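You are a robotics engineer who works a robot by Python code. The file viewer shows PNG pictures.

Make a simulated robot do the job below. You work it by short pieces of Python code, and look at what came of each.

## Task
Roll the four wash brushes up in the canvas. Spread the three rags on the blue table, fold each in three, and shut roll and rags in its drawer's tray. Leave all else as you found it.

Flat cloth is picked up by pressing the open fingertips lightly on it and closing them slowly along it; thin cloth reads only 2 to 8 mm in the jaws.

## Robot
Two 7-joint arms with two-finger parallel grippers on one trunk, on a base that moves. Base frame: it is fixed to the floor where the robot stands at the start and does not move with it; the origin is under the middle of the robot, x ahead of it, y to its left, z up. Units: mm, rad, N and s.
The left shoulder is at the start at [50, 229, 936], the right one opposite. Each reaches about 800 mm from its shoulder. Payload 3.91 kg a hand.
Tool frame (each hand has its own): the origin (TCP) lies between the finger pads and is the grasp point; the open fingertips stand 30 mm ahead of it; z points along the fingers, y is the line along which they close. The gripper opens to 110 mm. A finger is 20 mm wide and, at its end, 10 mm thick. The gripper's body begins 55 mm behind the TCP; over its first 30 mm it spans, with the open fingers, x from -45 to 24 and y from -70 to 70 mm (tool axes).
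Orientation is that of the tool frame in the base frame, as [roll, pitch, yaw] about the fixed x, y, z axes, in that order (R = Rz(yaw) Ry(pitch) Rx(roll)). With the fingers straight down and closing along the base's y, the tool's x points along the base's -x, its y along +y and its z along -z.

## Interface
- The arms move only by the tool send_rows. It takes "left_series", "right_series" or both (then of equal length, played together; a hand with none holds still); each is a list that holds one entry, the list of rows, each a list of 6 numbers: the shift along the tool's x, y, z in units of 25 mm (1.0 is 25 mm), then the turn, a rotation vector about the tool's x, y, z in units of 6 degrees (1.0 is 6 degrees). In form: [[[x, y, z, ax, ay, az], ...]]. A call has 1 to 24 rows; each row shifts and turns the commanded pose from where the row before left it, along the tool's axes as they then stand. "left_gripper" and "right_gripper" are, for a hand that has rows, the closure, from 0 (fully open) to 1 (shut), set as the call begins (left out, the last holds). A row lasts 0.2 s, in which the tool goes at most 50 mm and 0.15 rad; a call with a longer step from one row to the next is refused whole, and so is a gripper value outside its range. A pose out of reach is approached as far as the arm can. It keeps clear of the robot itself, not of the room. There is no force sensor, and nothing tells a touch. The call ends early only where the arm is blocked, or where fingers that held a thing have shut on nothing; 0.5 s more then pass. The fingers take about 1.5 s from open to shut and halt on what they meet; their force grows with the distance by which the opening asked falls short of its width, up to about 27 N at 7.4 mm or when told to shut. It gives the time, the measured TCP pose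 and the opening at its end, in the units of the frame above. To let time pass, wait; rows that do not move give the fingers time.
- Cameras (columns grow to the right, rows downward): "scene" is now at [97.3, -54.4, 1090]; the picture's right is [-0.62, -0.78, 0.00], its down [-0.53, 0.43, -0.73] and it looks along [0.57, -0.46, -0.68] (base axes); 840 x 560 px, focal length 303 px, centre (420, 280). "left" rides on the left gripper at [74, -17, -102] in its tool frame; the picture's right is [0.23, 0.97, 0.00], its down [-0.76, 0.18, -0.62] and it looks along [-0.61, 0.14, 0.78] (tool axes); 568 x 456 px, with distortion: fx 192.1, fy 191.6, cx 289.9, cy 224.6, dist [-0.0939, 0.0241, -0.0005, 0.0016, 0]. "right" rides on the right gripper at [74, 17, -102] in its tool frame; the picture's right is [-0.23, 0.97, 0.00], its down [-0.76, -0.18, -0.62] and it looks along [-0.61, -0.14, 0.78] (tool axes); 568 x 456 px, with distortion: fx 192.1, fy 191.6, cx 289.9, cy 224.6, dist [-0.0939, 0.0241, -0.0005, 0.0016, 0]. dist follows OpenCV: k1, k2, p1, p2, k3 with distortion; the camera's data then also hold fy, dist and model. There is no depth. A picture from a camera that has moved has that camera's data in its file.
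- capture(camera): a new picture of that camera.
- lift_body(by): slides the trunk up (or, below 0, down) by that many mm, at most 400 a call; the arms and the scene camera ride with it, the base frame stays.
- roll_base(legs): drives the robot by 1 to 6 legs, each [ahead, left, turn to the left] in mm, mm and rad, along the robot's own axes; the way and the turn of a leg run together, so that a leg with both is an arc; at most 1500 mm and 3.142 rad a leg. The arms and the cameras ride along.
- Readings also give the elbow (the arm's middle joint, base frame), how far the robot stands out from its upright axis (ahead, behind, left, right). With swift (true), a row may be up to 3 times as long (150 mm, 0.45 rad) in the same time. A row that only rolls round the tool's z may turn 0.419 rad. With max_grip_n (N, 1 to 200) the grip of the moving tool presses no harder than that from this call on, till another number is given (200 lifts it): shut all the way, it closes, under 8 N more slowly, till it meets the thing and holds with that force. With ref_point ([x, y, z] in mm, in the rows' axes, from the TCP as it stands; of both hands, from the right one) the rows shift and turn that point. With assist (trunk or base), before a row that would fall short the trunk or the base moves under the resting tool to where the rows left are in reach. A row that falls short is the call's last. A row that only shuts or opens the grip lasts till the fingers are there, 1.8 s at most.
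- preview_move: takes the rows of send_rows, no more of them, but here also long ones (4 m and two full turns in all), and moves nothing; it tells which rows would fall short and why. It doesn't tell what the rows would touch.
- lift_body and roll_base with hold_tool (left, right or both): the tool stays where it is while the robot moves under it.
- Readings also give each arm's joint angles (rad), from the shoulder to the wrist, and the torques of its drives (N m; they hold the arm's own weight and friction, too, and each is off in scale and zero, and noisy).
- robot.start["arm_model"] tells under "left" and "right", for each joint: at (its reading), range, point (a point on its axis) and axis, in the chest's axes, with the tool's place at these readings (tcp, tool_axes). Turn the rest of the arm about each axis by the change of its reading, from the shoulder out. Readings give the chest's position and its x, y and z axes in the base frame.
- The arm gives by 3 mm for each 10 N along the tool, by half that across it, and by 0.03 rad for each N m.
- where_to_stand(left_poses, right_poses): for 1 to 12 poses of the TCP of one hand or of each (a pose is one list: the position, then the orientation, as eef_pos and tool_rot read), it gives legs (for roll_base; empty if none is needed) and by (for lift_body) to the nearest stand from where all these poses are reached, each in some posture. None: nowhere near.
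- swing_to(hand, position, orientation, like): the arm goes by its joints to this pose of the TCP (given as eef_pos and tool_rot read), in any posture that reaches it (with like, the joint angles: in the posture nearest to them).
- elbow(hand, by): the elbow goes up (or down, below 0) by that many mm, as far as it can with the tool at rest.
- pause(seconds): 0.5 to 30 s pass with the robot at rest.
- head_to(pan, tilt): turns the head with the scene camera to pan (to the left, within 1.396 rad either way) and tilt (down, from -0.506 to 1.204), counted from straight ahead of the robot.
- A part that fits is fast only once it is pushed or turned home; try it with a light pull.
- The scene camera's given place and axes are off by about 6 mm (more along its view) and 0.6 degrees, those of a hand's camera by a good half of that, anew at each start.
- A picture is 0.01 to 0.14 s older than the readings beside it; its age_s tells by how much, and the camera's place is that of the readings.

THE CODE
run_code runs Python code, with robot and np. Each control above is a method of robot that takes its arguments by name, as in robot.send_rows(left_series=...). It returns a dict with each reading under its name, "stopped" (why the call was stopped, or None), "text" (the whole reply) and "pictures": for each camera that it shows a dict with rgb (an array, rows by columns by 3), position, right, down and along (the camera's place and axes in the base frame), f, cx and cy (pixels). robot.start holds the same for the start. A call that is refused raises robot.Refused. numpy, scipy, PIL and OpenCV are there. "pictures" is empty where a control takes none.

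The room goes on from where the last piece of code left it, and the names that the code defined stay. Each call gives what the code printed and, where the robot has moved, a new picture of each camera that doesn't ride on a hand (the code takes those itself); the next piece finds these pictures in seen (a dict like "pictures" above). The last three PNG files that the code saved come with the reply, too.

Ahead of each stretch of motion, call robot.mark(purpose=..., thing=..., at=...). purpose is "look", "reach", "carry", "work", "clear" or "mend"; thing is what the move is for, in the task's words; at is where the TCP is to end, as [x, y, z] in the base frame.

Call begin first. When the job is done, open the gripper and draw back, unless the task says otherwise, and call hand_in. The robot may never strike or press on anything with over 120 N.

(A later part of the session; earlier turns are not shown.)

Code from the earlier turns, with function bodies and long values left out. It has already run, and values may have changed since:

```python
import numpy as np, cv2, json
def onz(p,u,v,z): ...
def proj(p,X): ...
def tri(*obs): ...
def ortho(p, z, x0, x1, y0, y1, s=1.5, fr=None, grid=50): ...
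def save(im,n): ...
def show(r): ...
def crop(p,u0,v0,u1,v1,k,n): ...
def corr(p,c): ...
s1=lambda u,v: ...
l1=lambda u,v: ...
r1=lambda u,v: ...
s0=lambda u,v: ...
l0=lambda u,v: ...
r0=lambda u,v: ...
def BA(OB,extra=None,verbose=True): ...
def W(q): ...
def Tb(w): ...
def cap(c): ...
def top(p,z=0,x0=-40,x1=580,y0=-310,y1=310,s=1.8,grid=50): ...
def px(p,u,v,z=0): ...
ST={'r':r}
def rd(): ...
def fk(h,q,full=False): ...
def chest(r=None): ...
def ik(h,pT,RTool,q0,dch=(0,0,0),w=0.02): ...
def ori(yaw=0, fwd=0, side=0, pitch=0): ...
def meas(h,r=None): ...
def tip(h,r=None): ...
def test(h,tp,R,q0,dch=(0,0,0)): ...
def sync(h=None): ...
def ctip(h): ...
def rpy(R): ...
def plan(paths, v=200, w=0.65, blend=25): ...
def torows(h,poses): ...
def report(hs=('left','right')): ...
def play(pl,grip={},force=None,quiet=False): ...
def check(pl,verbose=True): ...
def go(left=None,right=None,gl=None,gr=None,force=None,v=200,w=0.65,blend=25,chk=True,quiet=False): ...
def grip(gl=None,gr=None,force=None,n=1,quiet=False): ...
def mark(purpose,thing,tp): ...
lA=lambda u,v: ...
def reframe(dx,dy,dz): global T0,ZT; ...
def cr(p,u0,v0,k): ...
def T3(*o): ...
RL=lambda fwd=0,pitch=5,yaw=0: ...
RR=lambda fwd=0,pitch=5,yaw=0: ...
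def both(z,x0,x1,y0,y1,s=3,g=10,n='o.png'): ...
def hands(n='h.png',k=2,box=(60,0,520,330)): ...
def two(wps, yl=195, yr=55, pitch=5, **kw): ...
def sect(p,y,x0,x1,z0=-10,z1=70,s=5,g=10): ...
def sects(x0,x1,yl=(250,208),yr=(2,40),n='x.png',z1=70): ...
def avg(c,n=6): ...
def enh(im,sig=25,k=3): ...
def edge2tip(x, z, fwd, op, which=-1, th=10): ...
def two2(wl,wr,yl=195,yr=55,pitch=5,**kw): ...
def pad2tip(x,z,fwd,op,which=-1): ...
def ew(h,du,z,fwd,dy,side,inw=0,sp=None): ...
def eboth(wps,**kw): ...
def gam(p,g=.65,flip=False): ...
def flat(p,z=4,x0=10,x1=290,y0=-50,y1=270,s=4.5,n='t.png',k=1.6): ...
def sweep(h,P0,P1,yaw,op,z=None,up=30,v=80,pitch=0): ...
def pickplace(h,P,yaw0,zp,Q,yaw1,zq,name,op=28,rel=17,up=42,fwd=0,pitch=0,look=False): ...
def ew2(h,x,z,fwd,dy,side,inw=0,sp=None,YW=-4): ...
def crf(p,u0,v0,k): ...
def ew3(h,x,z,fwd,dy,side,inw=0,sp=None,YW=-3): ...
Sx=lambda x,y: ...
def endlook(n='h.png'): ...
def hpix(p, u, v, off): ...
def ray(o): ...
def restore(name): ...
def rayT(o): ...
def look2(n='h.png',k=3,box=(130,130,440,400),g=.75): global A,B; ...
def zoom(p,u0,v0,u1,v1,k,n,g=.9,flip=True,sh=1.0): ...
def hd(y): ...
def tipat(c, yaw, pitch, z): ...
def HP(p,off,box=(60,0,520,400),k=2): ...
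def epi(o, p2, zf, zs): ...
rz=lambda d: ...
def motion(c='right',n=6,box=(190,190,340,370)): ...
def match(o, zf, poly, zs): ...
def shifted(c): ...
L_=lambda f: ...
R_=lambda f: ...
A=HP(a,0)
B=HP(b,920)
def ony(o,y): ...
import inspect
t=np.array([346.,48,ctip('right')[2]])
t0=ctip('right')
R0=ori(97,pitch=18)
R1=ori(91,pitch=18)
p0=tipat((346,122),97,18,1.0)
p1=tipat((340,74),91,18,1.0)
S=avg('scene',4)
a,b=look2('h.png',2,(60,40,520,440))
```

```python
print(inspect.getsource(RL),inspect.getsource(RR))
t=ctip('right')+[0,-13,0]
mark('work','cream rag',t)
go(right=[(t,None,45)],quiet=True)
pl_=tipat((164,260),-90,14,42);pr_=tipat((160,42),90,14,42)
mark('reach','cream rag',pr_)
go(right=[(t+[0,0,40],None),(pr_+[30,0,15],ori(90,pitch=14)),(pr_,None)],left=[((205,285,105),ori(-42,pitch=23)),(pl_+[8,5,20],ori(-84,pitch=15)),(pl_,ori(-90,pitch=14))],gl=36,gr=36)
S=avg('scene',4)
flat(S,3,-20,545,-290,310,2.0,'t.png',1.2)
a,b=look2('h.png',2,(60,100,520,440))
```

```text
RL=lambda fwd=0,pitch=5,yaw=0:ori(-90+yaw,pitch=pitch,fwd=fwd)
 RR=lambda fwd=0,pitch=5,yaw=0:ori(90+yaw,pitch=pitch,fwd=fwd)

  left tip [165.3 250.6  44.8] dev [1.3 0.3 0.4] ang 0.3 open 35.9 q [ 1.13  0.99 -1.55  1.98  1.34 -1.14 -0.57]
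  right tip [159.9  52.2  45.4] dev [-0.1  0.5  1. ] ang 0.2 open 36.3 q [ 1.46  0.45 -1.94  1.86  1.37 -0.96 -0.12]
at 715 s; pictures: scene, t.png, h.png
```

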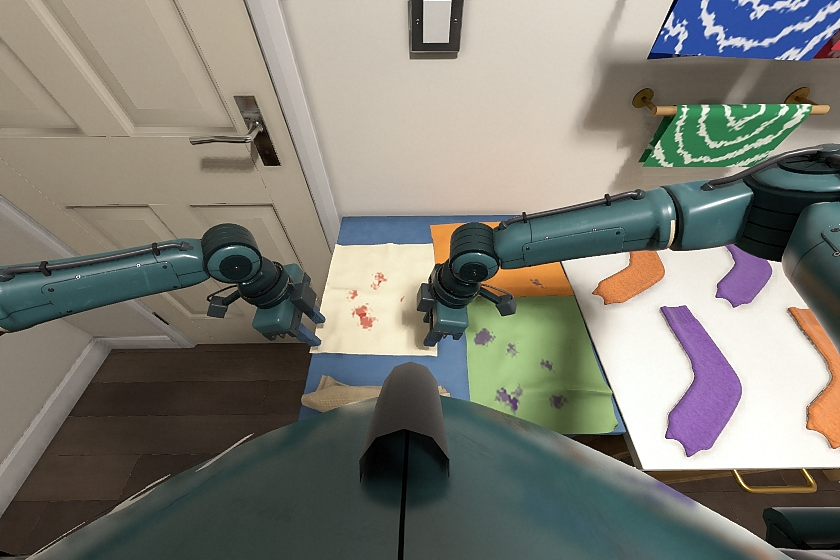

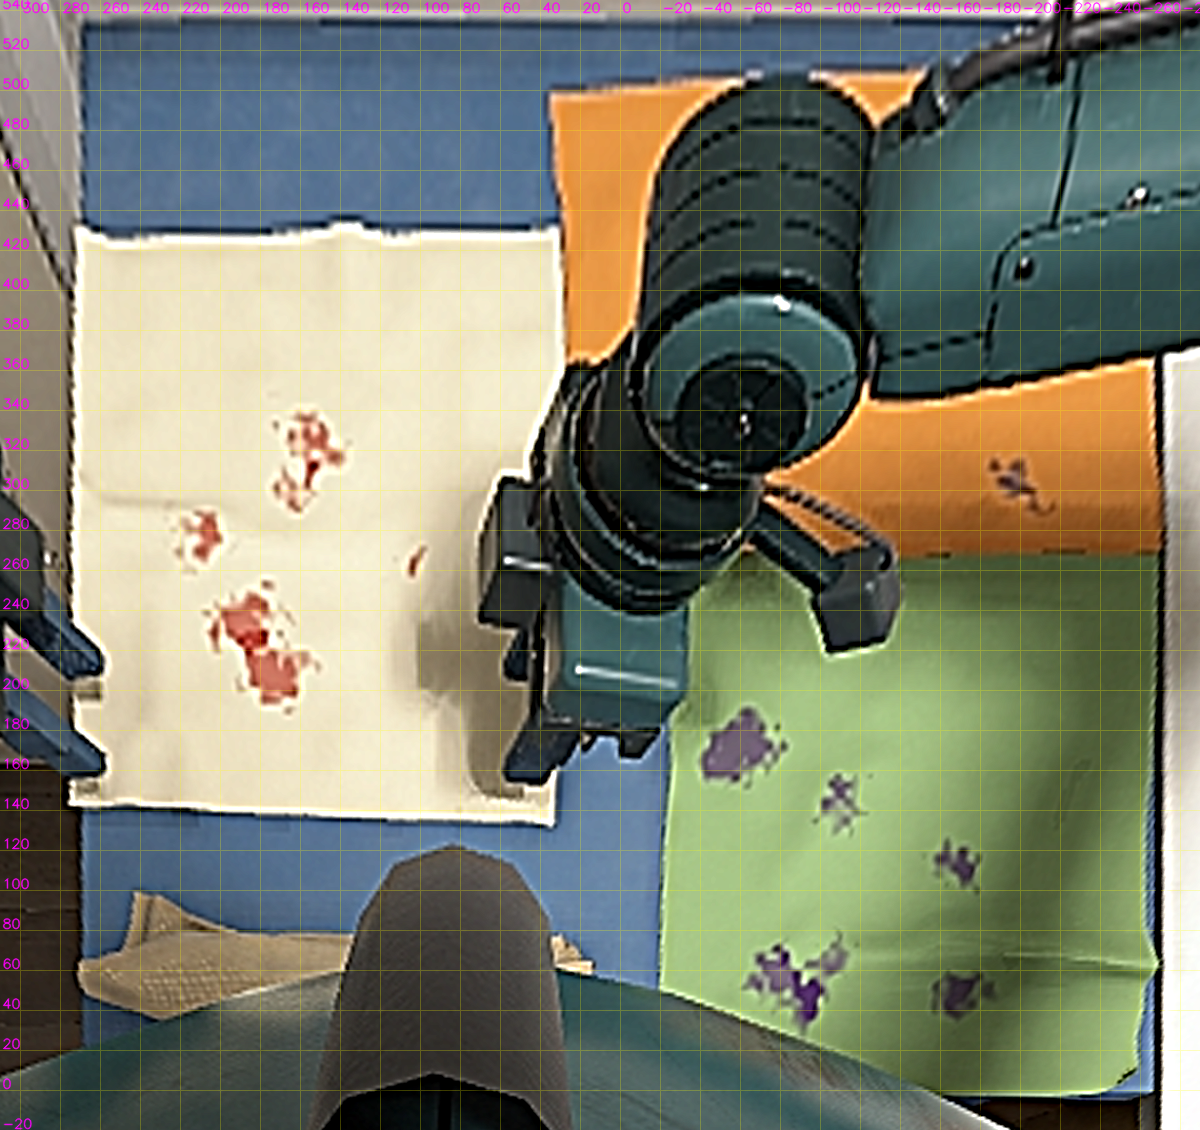

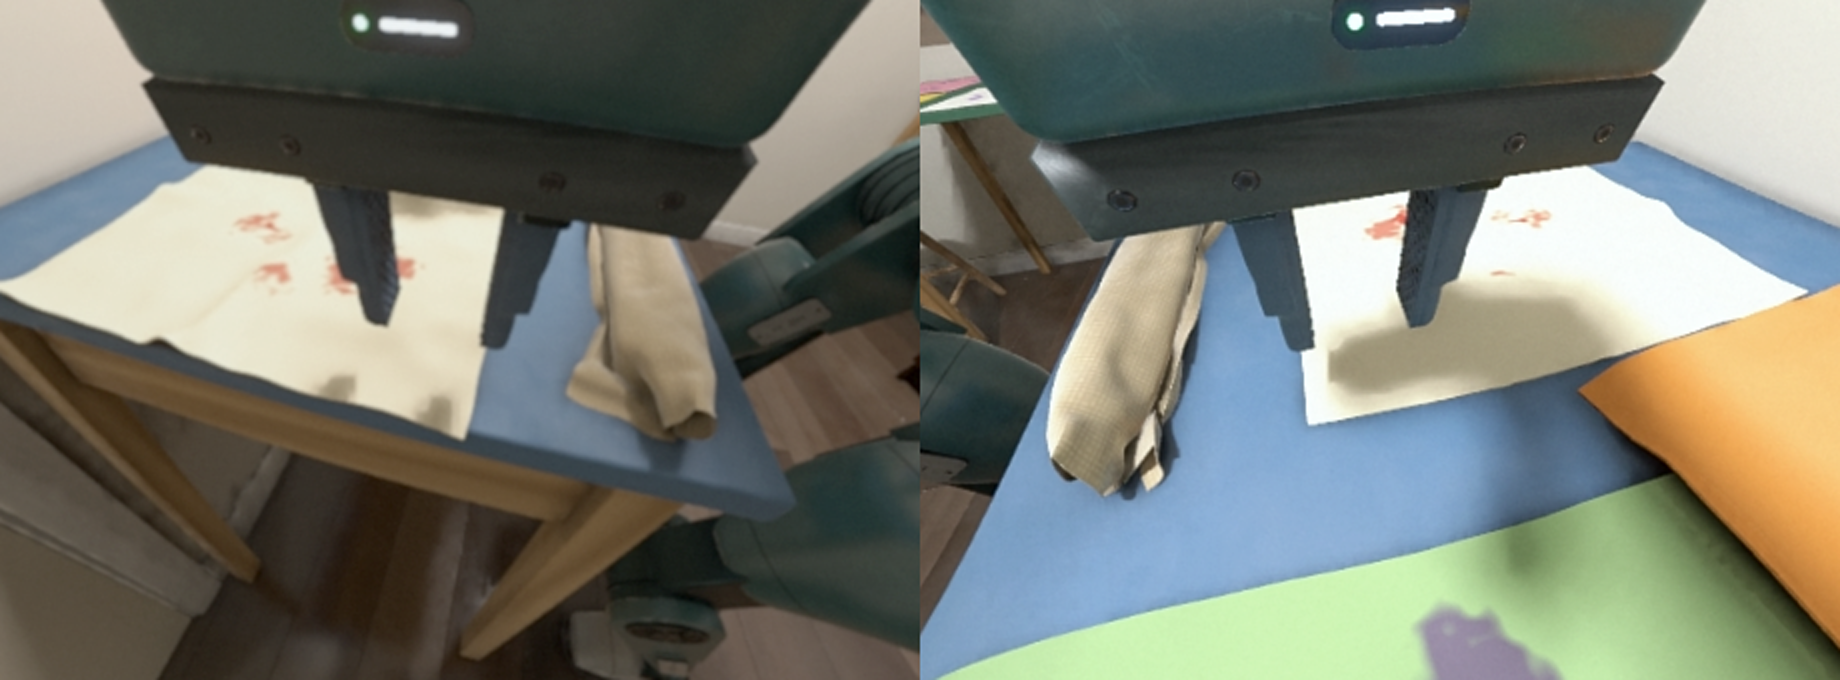

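```python
print('L corner',px(*A(465,438),2).round(1),'edge',px(*A(486,348),2).round(1),px(*A(380,408),2).round(1))
print('R corner',px(*B(1309,424),2).round(1),'edge',px(*B(1302,352),2).round(1),px(*B(1450,396),2).round(1),'far',px(*B(1806,291),2).round(1))
print(chest()[0], ST['r'].keys())
print(ST['r']['text'])
```

```text
L corner [144.8 277.5   2. ] edge [142.4 226.2   2. ] [184.  273.2   2. ]
R corner [134.2  36.4   2. ] edge [136.   76.6   2. ] [197.9  33.6   2. ] far [432.4  38.    2. ]
[ 283.7 -201.7 1187.6] dict_keys(['stopped', 'text', 'time_s', 'left_eef_pos', 'left_tool_rot', 'left_gripper_width', 'left_joint angles', 'left_joint torques', 'left_elbow', 'right_eef_pos', 'right_tool_rot', 'right_gripper_width', 'right_joint angles', 'right_joint torques', 'right_elbow', "left joints allow a turn about the tool's z of", "right joints allow a turn about the tool's z of", 'trunk travel left (down, up)', 'robot x, y, heading', 'stands out', 'chest position', 'chest axes', 'head pan, tilt', 'pictures'])
time_s: 714.7
left_eef_pos: [709.9, -145.9, 852.9]
left_tool_rot: [3.138, 0.248, 1.256]
left_gripper_width: 35.9
left_joint angles: [1.133, 0.986, -1.552, 1.984, 1.337, -1.14, -0.567]
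left_joint torques: [9.07, 2.64, 6.15, 2.9, 0.17, 0.27, 0.11]
left_elbow: [644.1, 179.8, 1108.1]
right_eef_pos: [638.4, -346.7, 853.5]
right_tool_rot: [-3.138, 0.246, -1.887]
right_gripper_width: 36.3
right_joint angles: [1.463, 0.447, -1.941, 1.859, 1.374, -0.96, -0.119]
right_joint torques: [12.96, -0.64, 6.1, 1.08, 0.13, 0.19, -0.02]
right_elbow: [492.1, -636.0, 1149.1]
left joints allow a turn about the tool's z of: [2.443, -3.665]
right joints allow a turn about the tool's z of: [3.142, -2.793]
trunk travel left (down, up): [-407.0, 96.0]
robot x, y, heading: [286.9, -202.6, -0.33]
stands out: [440.0, 300.0, 540.0, 410.0]
chest position: [283.7, -201.7, 1187.6]
chest axes: [[0.9481, -0.3178, 0.0], [0.3178, 0.9481, 0.0], [0.0, 0.0, 1.0]]
head pan, tilt: [0.0, 0.901]
at 715 s; pictures: none, as the robot has not moved
```

```python
pl_=tipat((170,262),-92,14,-2.3);pr_=tipat((160.5,47),88,14,-0.6)
mark('reach','cream rag',pr_)
go(left=[(pl_+[0,0,12],RL(0,14,-2)),(pl_,None,40)],right=[(pr_+[0,0,12],RR(0,14,-2)),(pr_,None,40)],blend=5)
grip(0,0,20)
S=avg('scene',4)
flat(S,3,60,480,-30,330,2.5,'t.png',1.2)
a,b=look2('h.png',2,(60,100,520,440))
```

```text
left tip [170.9 252.5   3.1] dev [1.2 0.1 3. ] ang 0.4 open 35.5 q [ 1.07  0.94 -1.58  1.88  1.31 -1.07 -0.65]
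  right tip [160.7  57.1   4.6] dev [-0.1  0.4  2.8] ang 0.4 open 36.3 q [ 1.4   0.4  -1.99  1.78  1.31 -0.89 -0.08]
  left tip [172.  252.4   2.8] dev [2.4 0.1 2.7] ang 0.5 open 2.6 q [ 1.07  0.94 -1.58  1.87  1.31 -1.06 -0.66]
  right tip [160.9  57.5   4.6] dev [0.1 0.8 2.8] ang 0.4 open 2.6 q [ 1.4   0.4  -1.99  1.78  1.32 -0.89 -0.09]
at 718 s; pictures: scene, t.png, h.png
```

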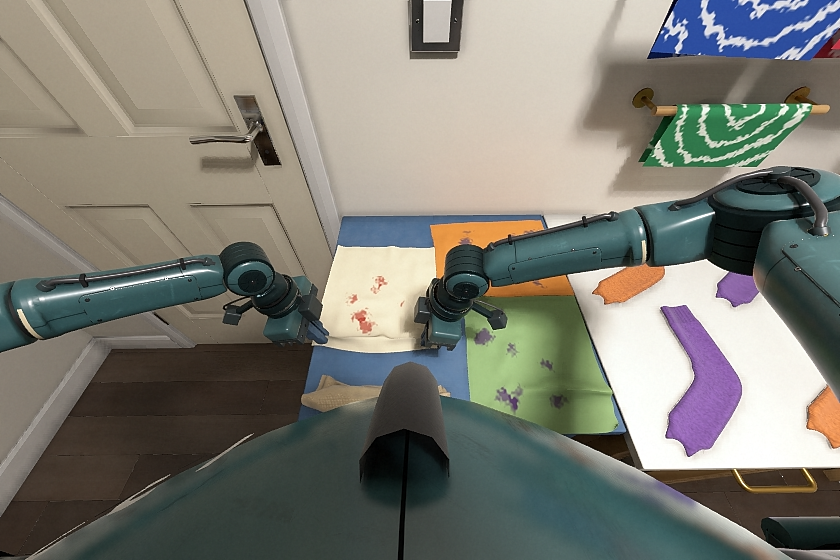

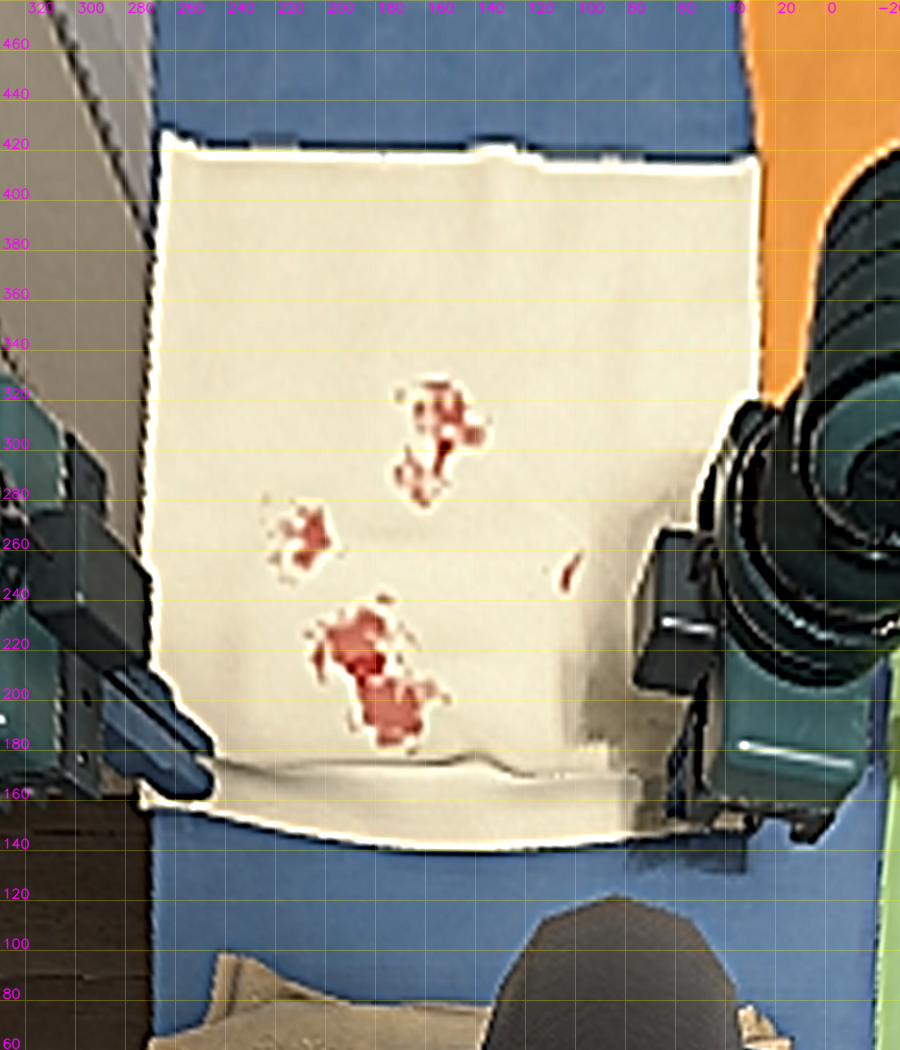

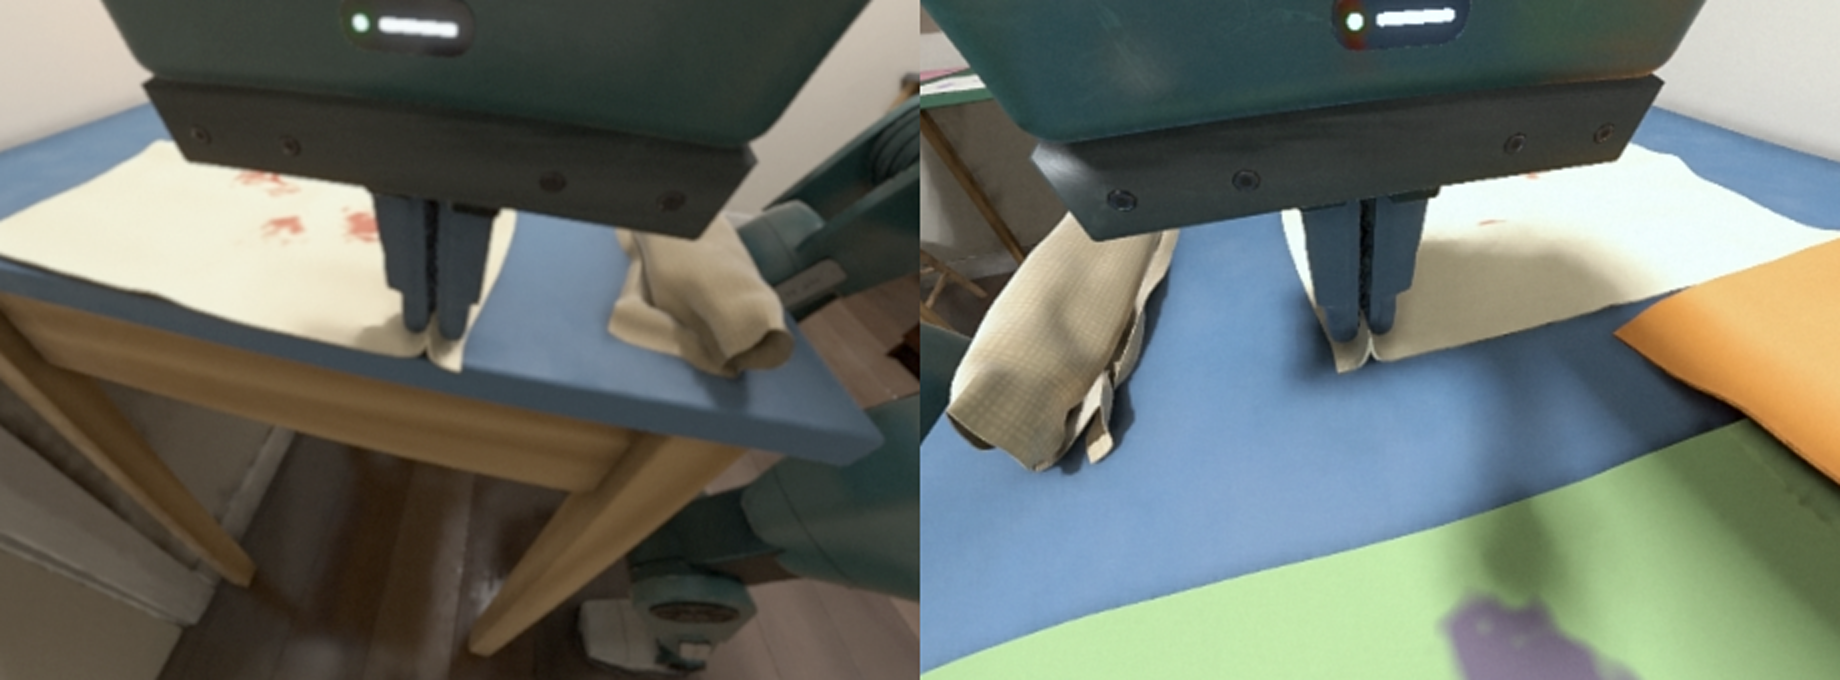

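```python
l0=ctip('left');r0=ctip('right')
l1=np.array([112,l0[1]-8,72]);r1=np.array([110,r0[1]-8,74])
mark('work','cream rag',r1)
go(left=[(l0+[-14,-2,35],None,90),(l1,RL(-8,14,0),90)],right=[(r0+[-12,-2,35],None,90),(r1,RR(-8,14,0),90)])
S=avg('scene',4)
flat(S,3,20,440,-30,330,2.5,'t.png',1.2)
a,b=look2('h.png',2,(20,100,560,456))
```

```text
left tip [112.8 245.5  72.5] dev [0.8 1.2 0.5] ang 0.5 open 2.6 q [ 1.15  1.03 -1.52  2.11  1.47 -1.26 -0.51]
  right tip [110.1  49.   75.2] dev [0.1 0.3 1.2] ang 0.2 open 2.6 q [ 1.51  0.48 -1.92  1.98  1.54 -1.02 -0.1 ]
at 720 s; pictures: scene, t.png
```

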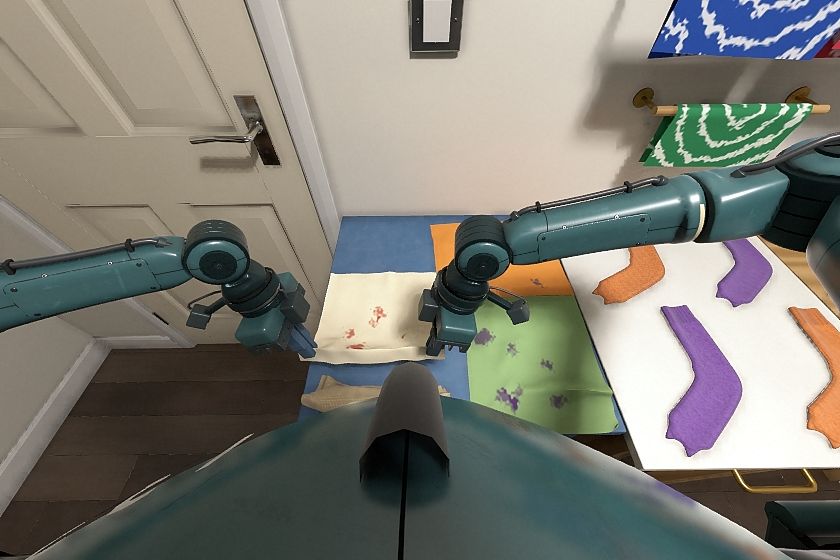

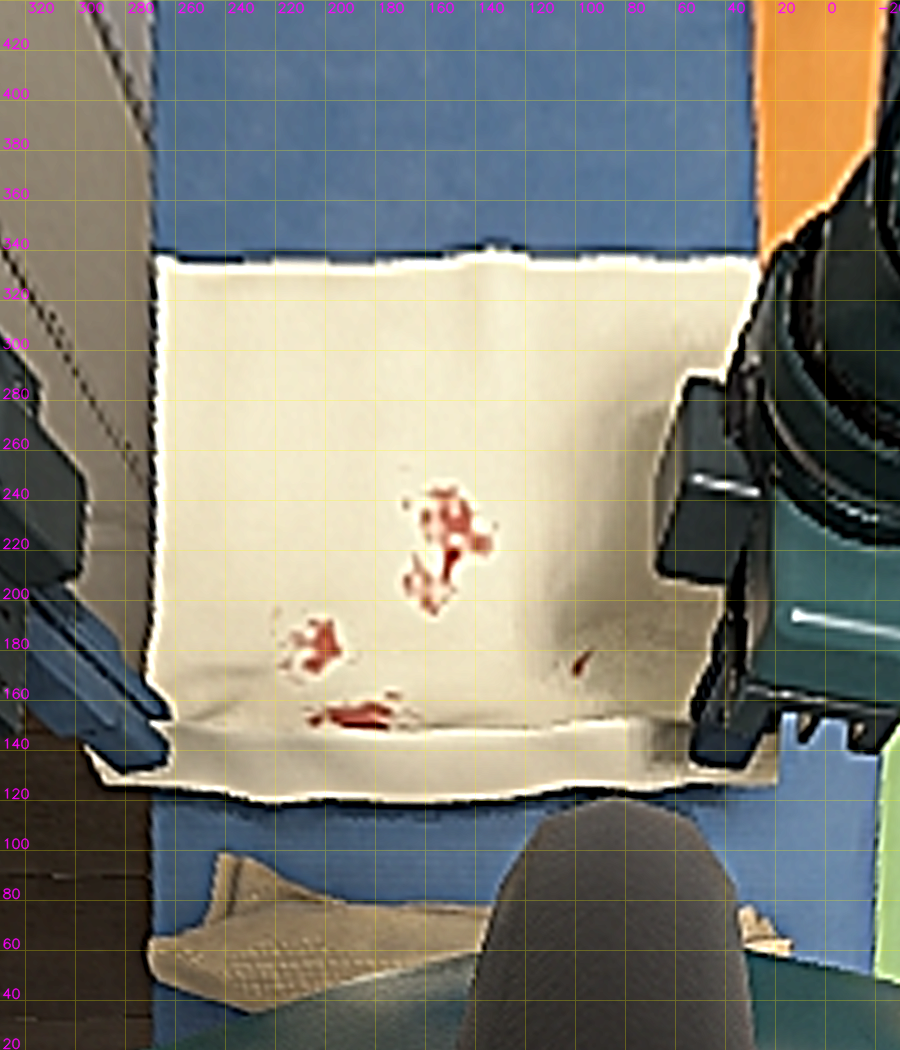

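View /tmp/h.png

```text
The path /tmp/h.png does not exist. Please provide a valid path.
```

```python
a,b=look2('h.png',2,(60,100,520,440))
```

```text
at 720 s; pictures: h.png
```

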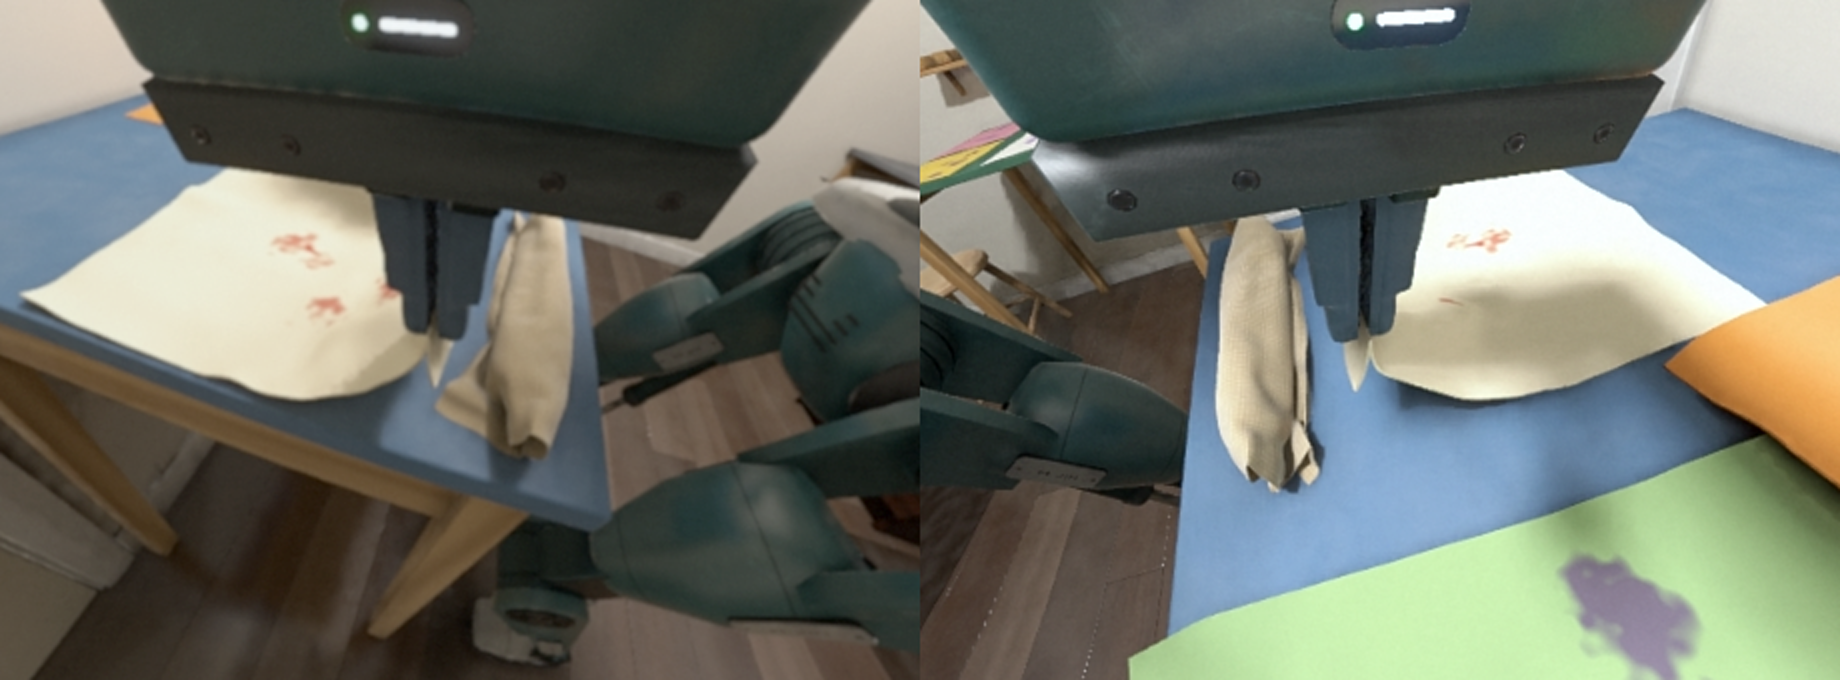

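```python
yl=ctip('left')[1]-1;yr=ctip('right')[1]-1
path=[((150,62),-18),((180,38),-30),((195,16),-35)]
mark('work','cream rag',(195,yr,18))
go(left=[((x,yl,z),RL(f,14,0),80) for (x,z),f in path],right=[((x,yr,z+2),RR(f,14,0),80) for (x,z),f in path])
S=avg('scene',4)
flat(S,3,20,440,-30,330,2.5,'t.png',1.2)
a,b=look2('h.png',2,(60,100,520,440))
```

```text
left tip [195.9 243.9  15.9] dev [ 0.9  0.6 -0.1] ang 0.5 open 2.6 q [ 1.13  0.56 -1.53  1.15  1.86 -1.6  -0.95]
  right tip [194.9  47.9  18.9] dev [-0.1  0.2  0.9] ang 0.4 open 2.6 q [ 1.25  0.19 -1.77  0.99  2.06 -1.45 -0.81]
at 722 s; pictures: scene, t.png, h.png
```

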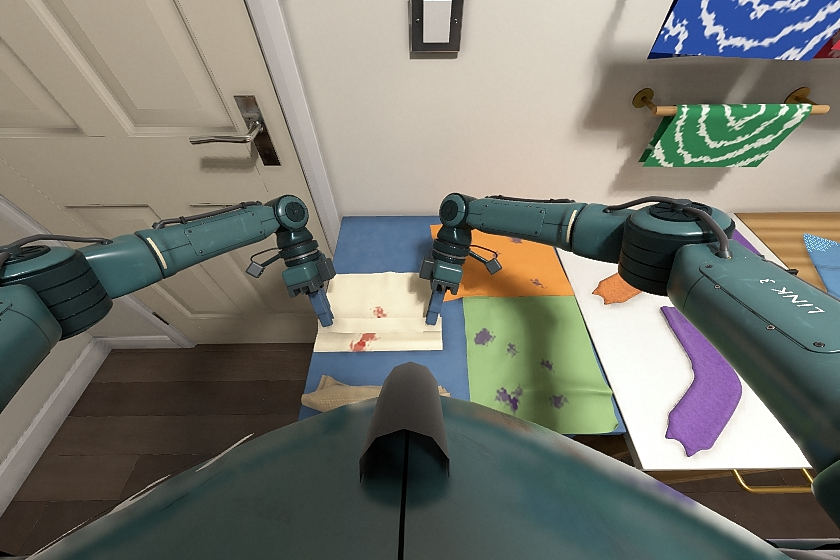

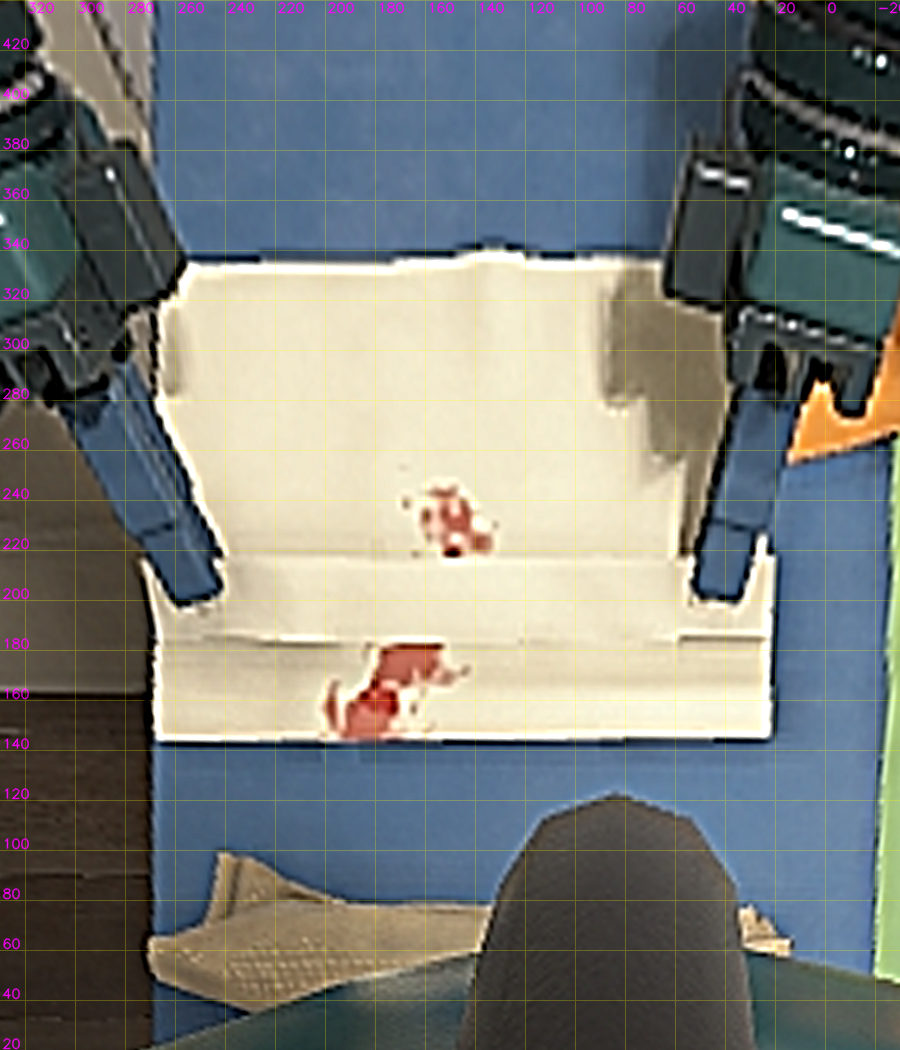

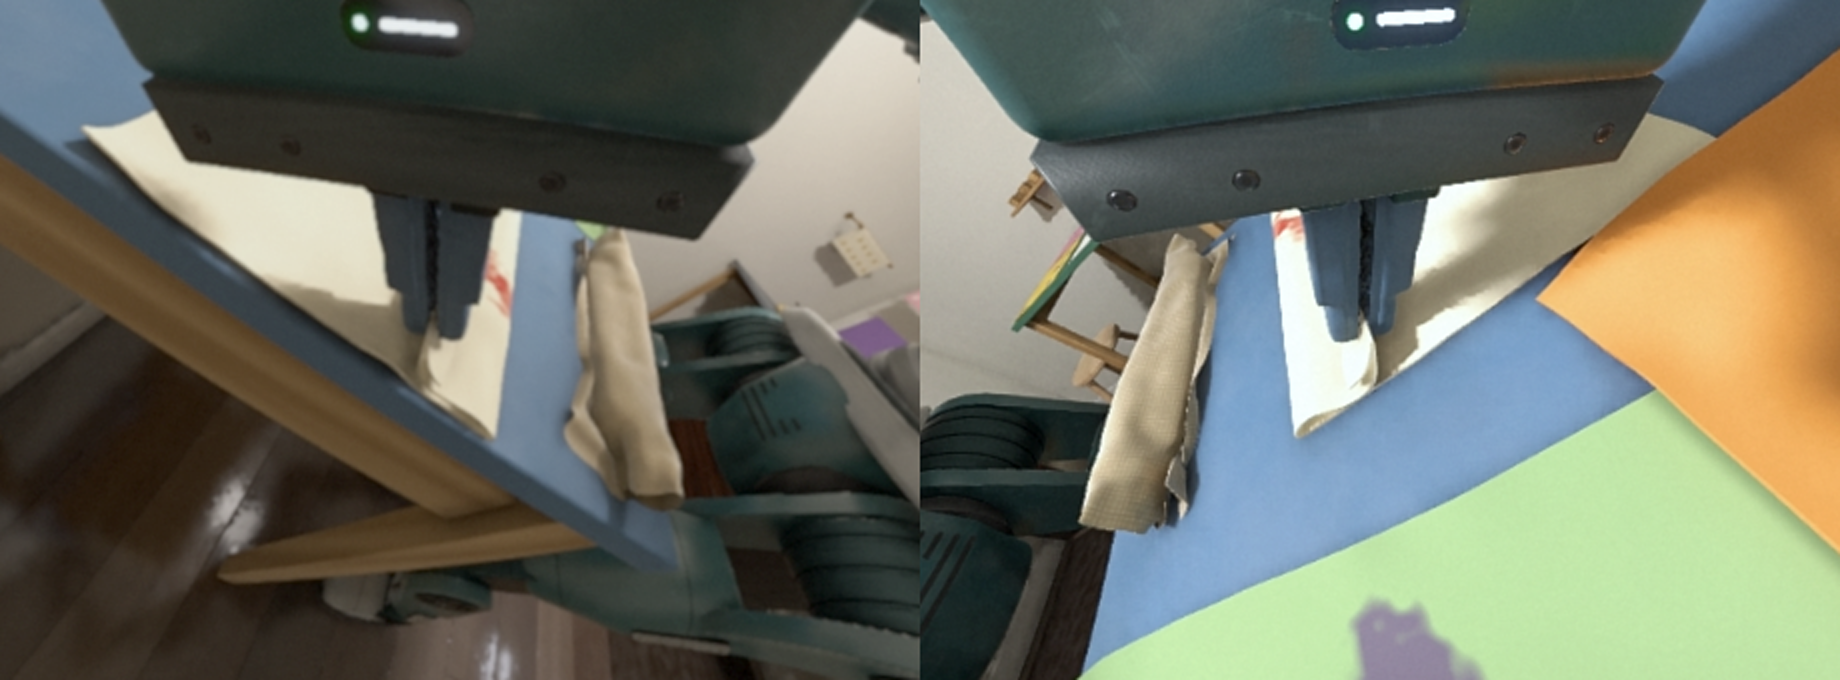

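```python
l0=ctip('left');r0=ctip('right')
mark('clear','cream rag',r0+[25,0,30])
go(left=[(l0+[1,0,5],None,10)],right=[(r0+[1,0,5],None,10)],gl=36,gr=36,quiet=True)
pl_=tipat((310,255),-90,14,42);pr_=tipat((310,42),90,14,42)
mark('reach','cream rag',pr_)
go(left=[(l0+[30,0,30],None,80),(pl_,RL(0,14,0))],right=[(r0+[30,0,30],None,80),(pr_,RR(0,14,0))])
S=avg('scene',4)
flat(S,3,20,440,-30,330,2.5,'t.png',1.2)
a,b=look2('h.png',2,(60,100,520,440))
```

```text
left tip [311.  246.9  44.3] dev [ 1.   1.6 -0.1] ang 0.4 open 35.5 q [ 1.23  0.66 -1.5   1.34  1.54 -1.21 -0.93]
  right tip [309.7  52.2  45.4] dev [-0.3  0.5  0.9] ang 0.2 open 35.5 q [ 1.44  0.25 -1.86  1.18  1.74 -1.04 -0.7 ]
at 725 s; pictures: scene, t.png, h.png
```

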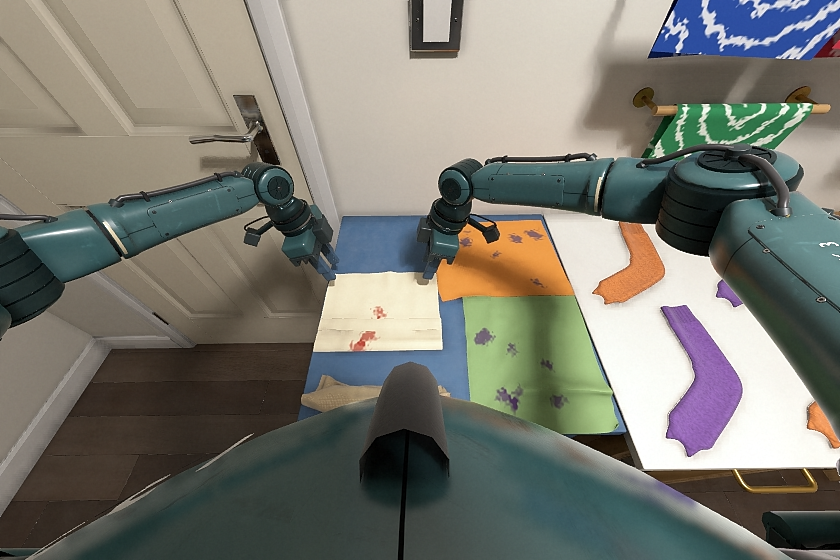

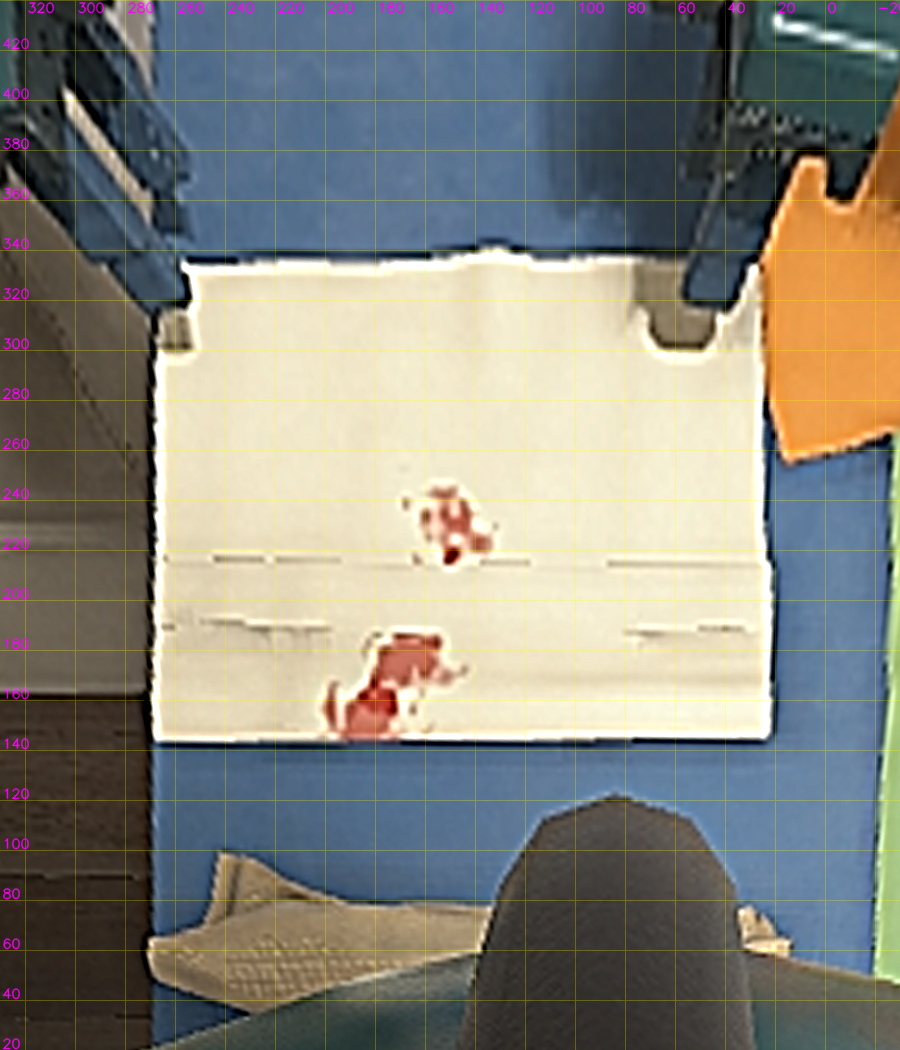

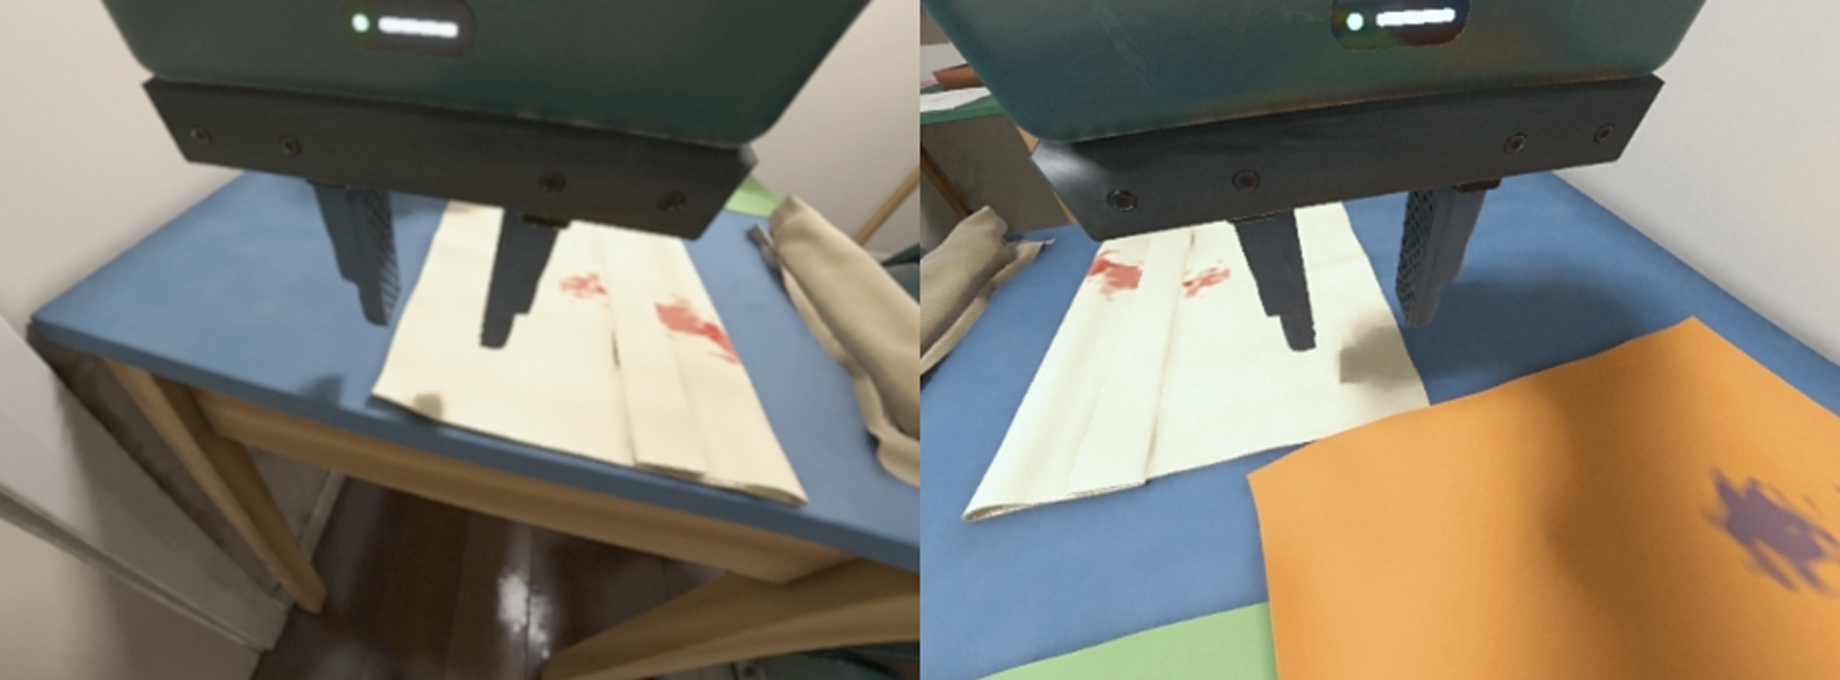

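```python
print('L nose',px(*A(806,499),5).round(1),px(*A(745,368),8).round(1),'lip',px(*A(700,474),5).round(1),'crease',px(*A(636,463),5).round(1),'far',px(*A(372,393),3).round(1))
print('R nose',px(*B(963,517),5).round(1),px(*B(1040,365),8).round(1),'lip',px(*B(1068,494),5).round(1),'crease',px(*B(1146,482),5).round(1),'far',px(*B(1430,405),3).round(1))
ZA=zoom(a,340,290,480,370,10,'za.png',.8,True,.6)
ZB=zoom(b,70,300,210,380,10,'zb.png',1.3,True,.6)
```

```text
L nose [152.3 270.5   5. ] [153.6 207.6   8. ] lip [193.6 269.4   5. ] crease [220.  270.2   5. ] far [335.3 263.8   3. ]
R nose [148.7  26.7   5. ] [151.7  96.5   8. ] lip [187.2  26.5   5. ] crease [217.8  24.8   5. ] far [336.9  30.8   3. ]
at 725 s; pictures: za.png, zb.png
```

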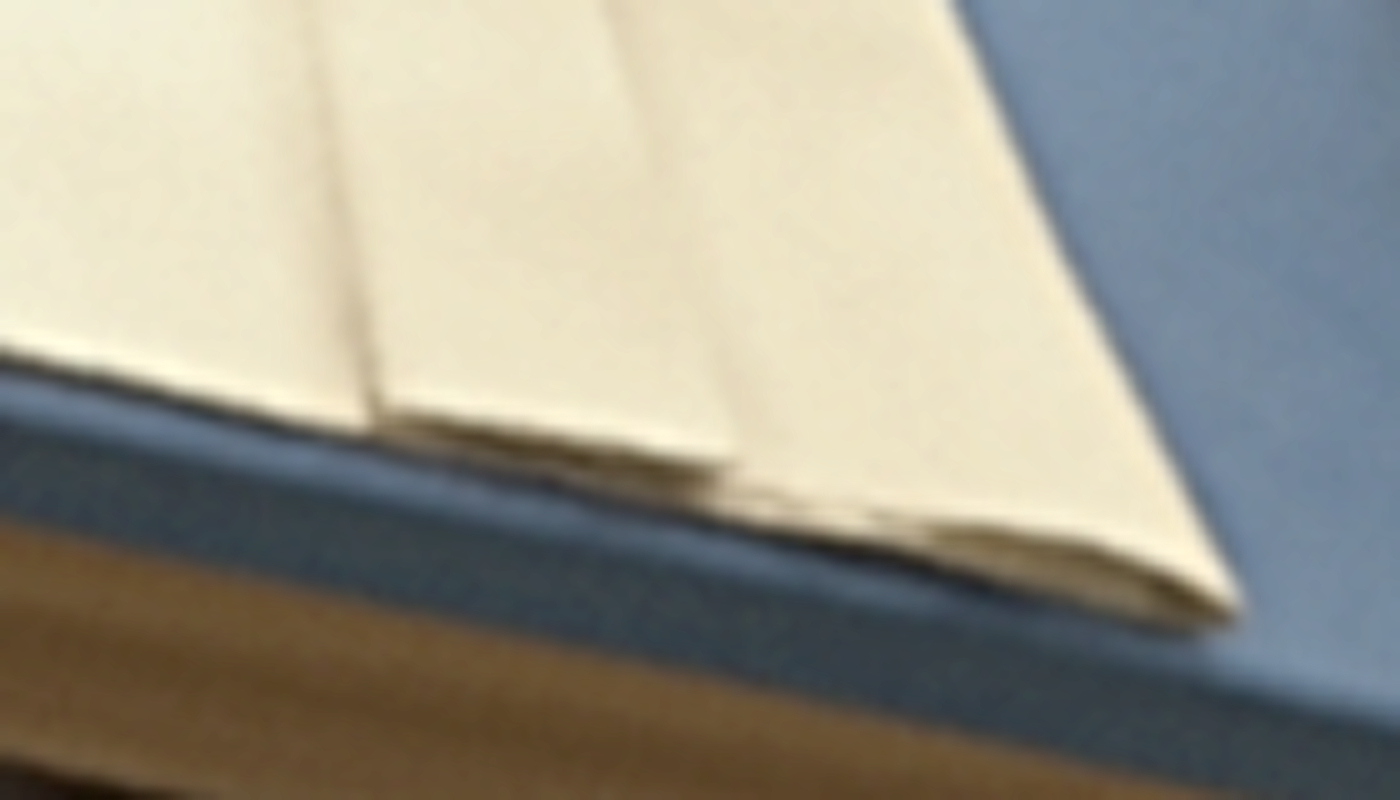

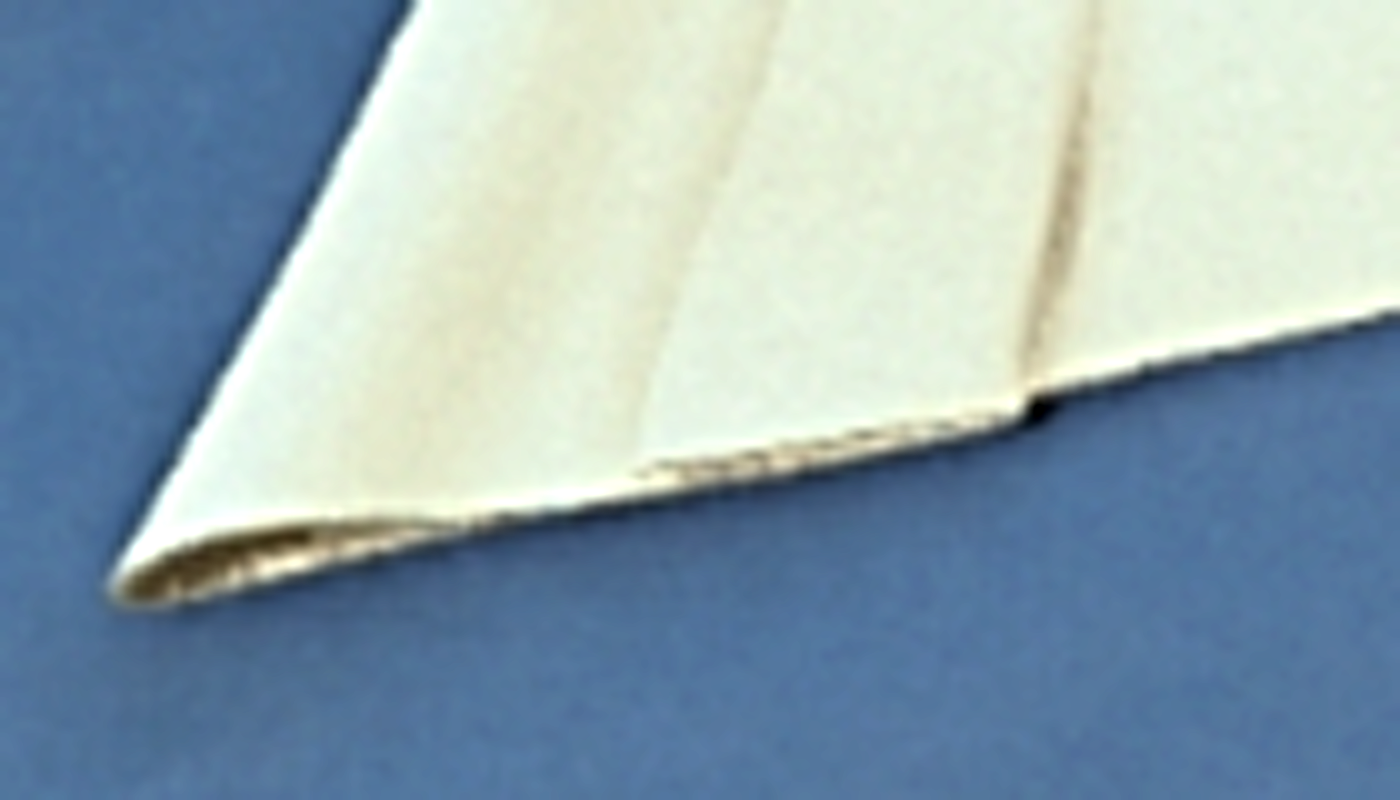

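```python
pl_=tipat((155,257),-90,8,-1.6);pr_=tipat((153.5,37),90,8,0.6)
mark('reach','cream rag',pr_)
go(left=[(pl_+[14,0,36],RL(4,8,0)),(pl_+[0,0,12],None,80)],right=[(pr_+[14,0,36],RR(4,8,0)),(pr_+[0,0,12],None,80)],gl=27,gr=27,blend=15)
a,b=look2('h.png',4,(190,220,400,360))
```

```text
left tip [155.9 248.3  11.8] dev [0.9 1.2 0. ] ang 0.5 open 27.0 q [ 1.13  0.93 -1.66  2.02  1.12 -1.13 -0.4 ]
  right tip [153.1  47.7  15.4] dev [-0.4  0.8  1.4] ang 0.2 open 27.4 q [ 1.51  0.34 -2.09  1.86  1.25 -0.94  0.06]
at 727 s; pictures: scene, h.png
```

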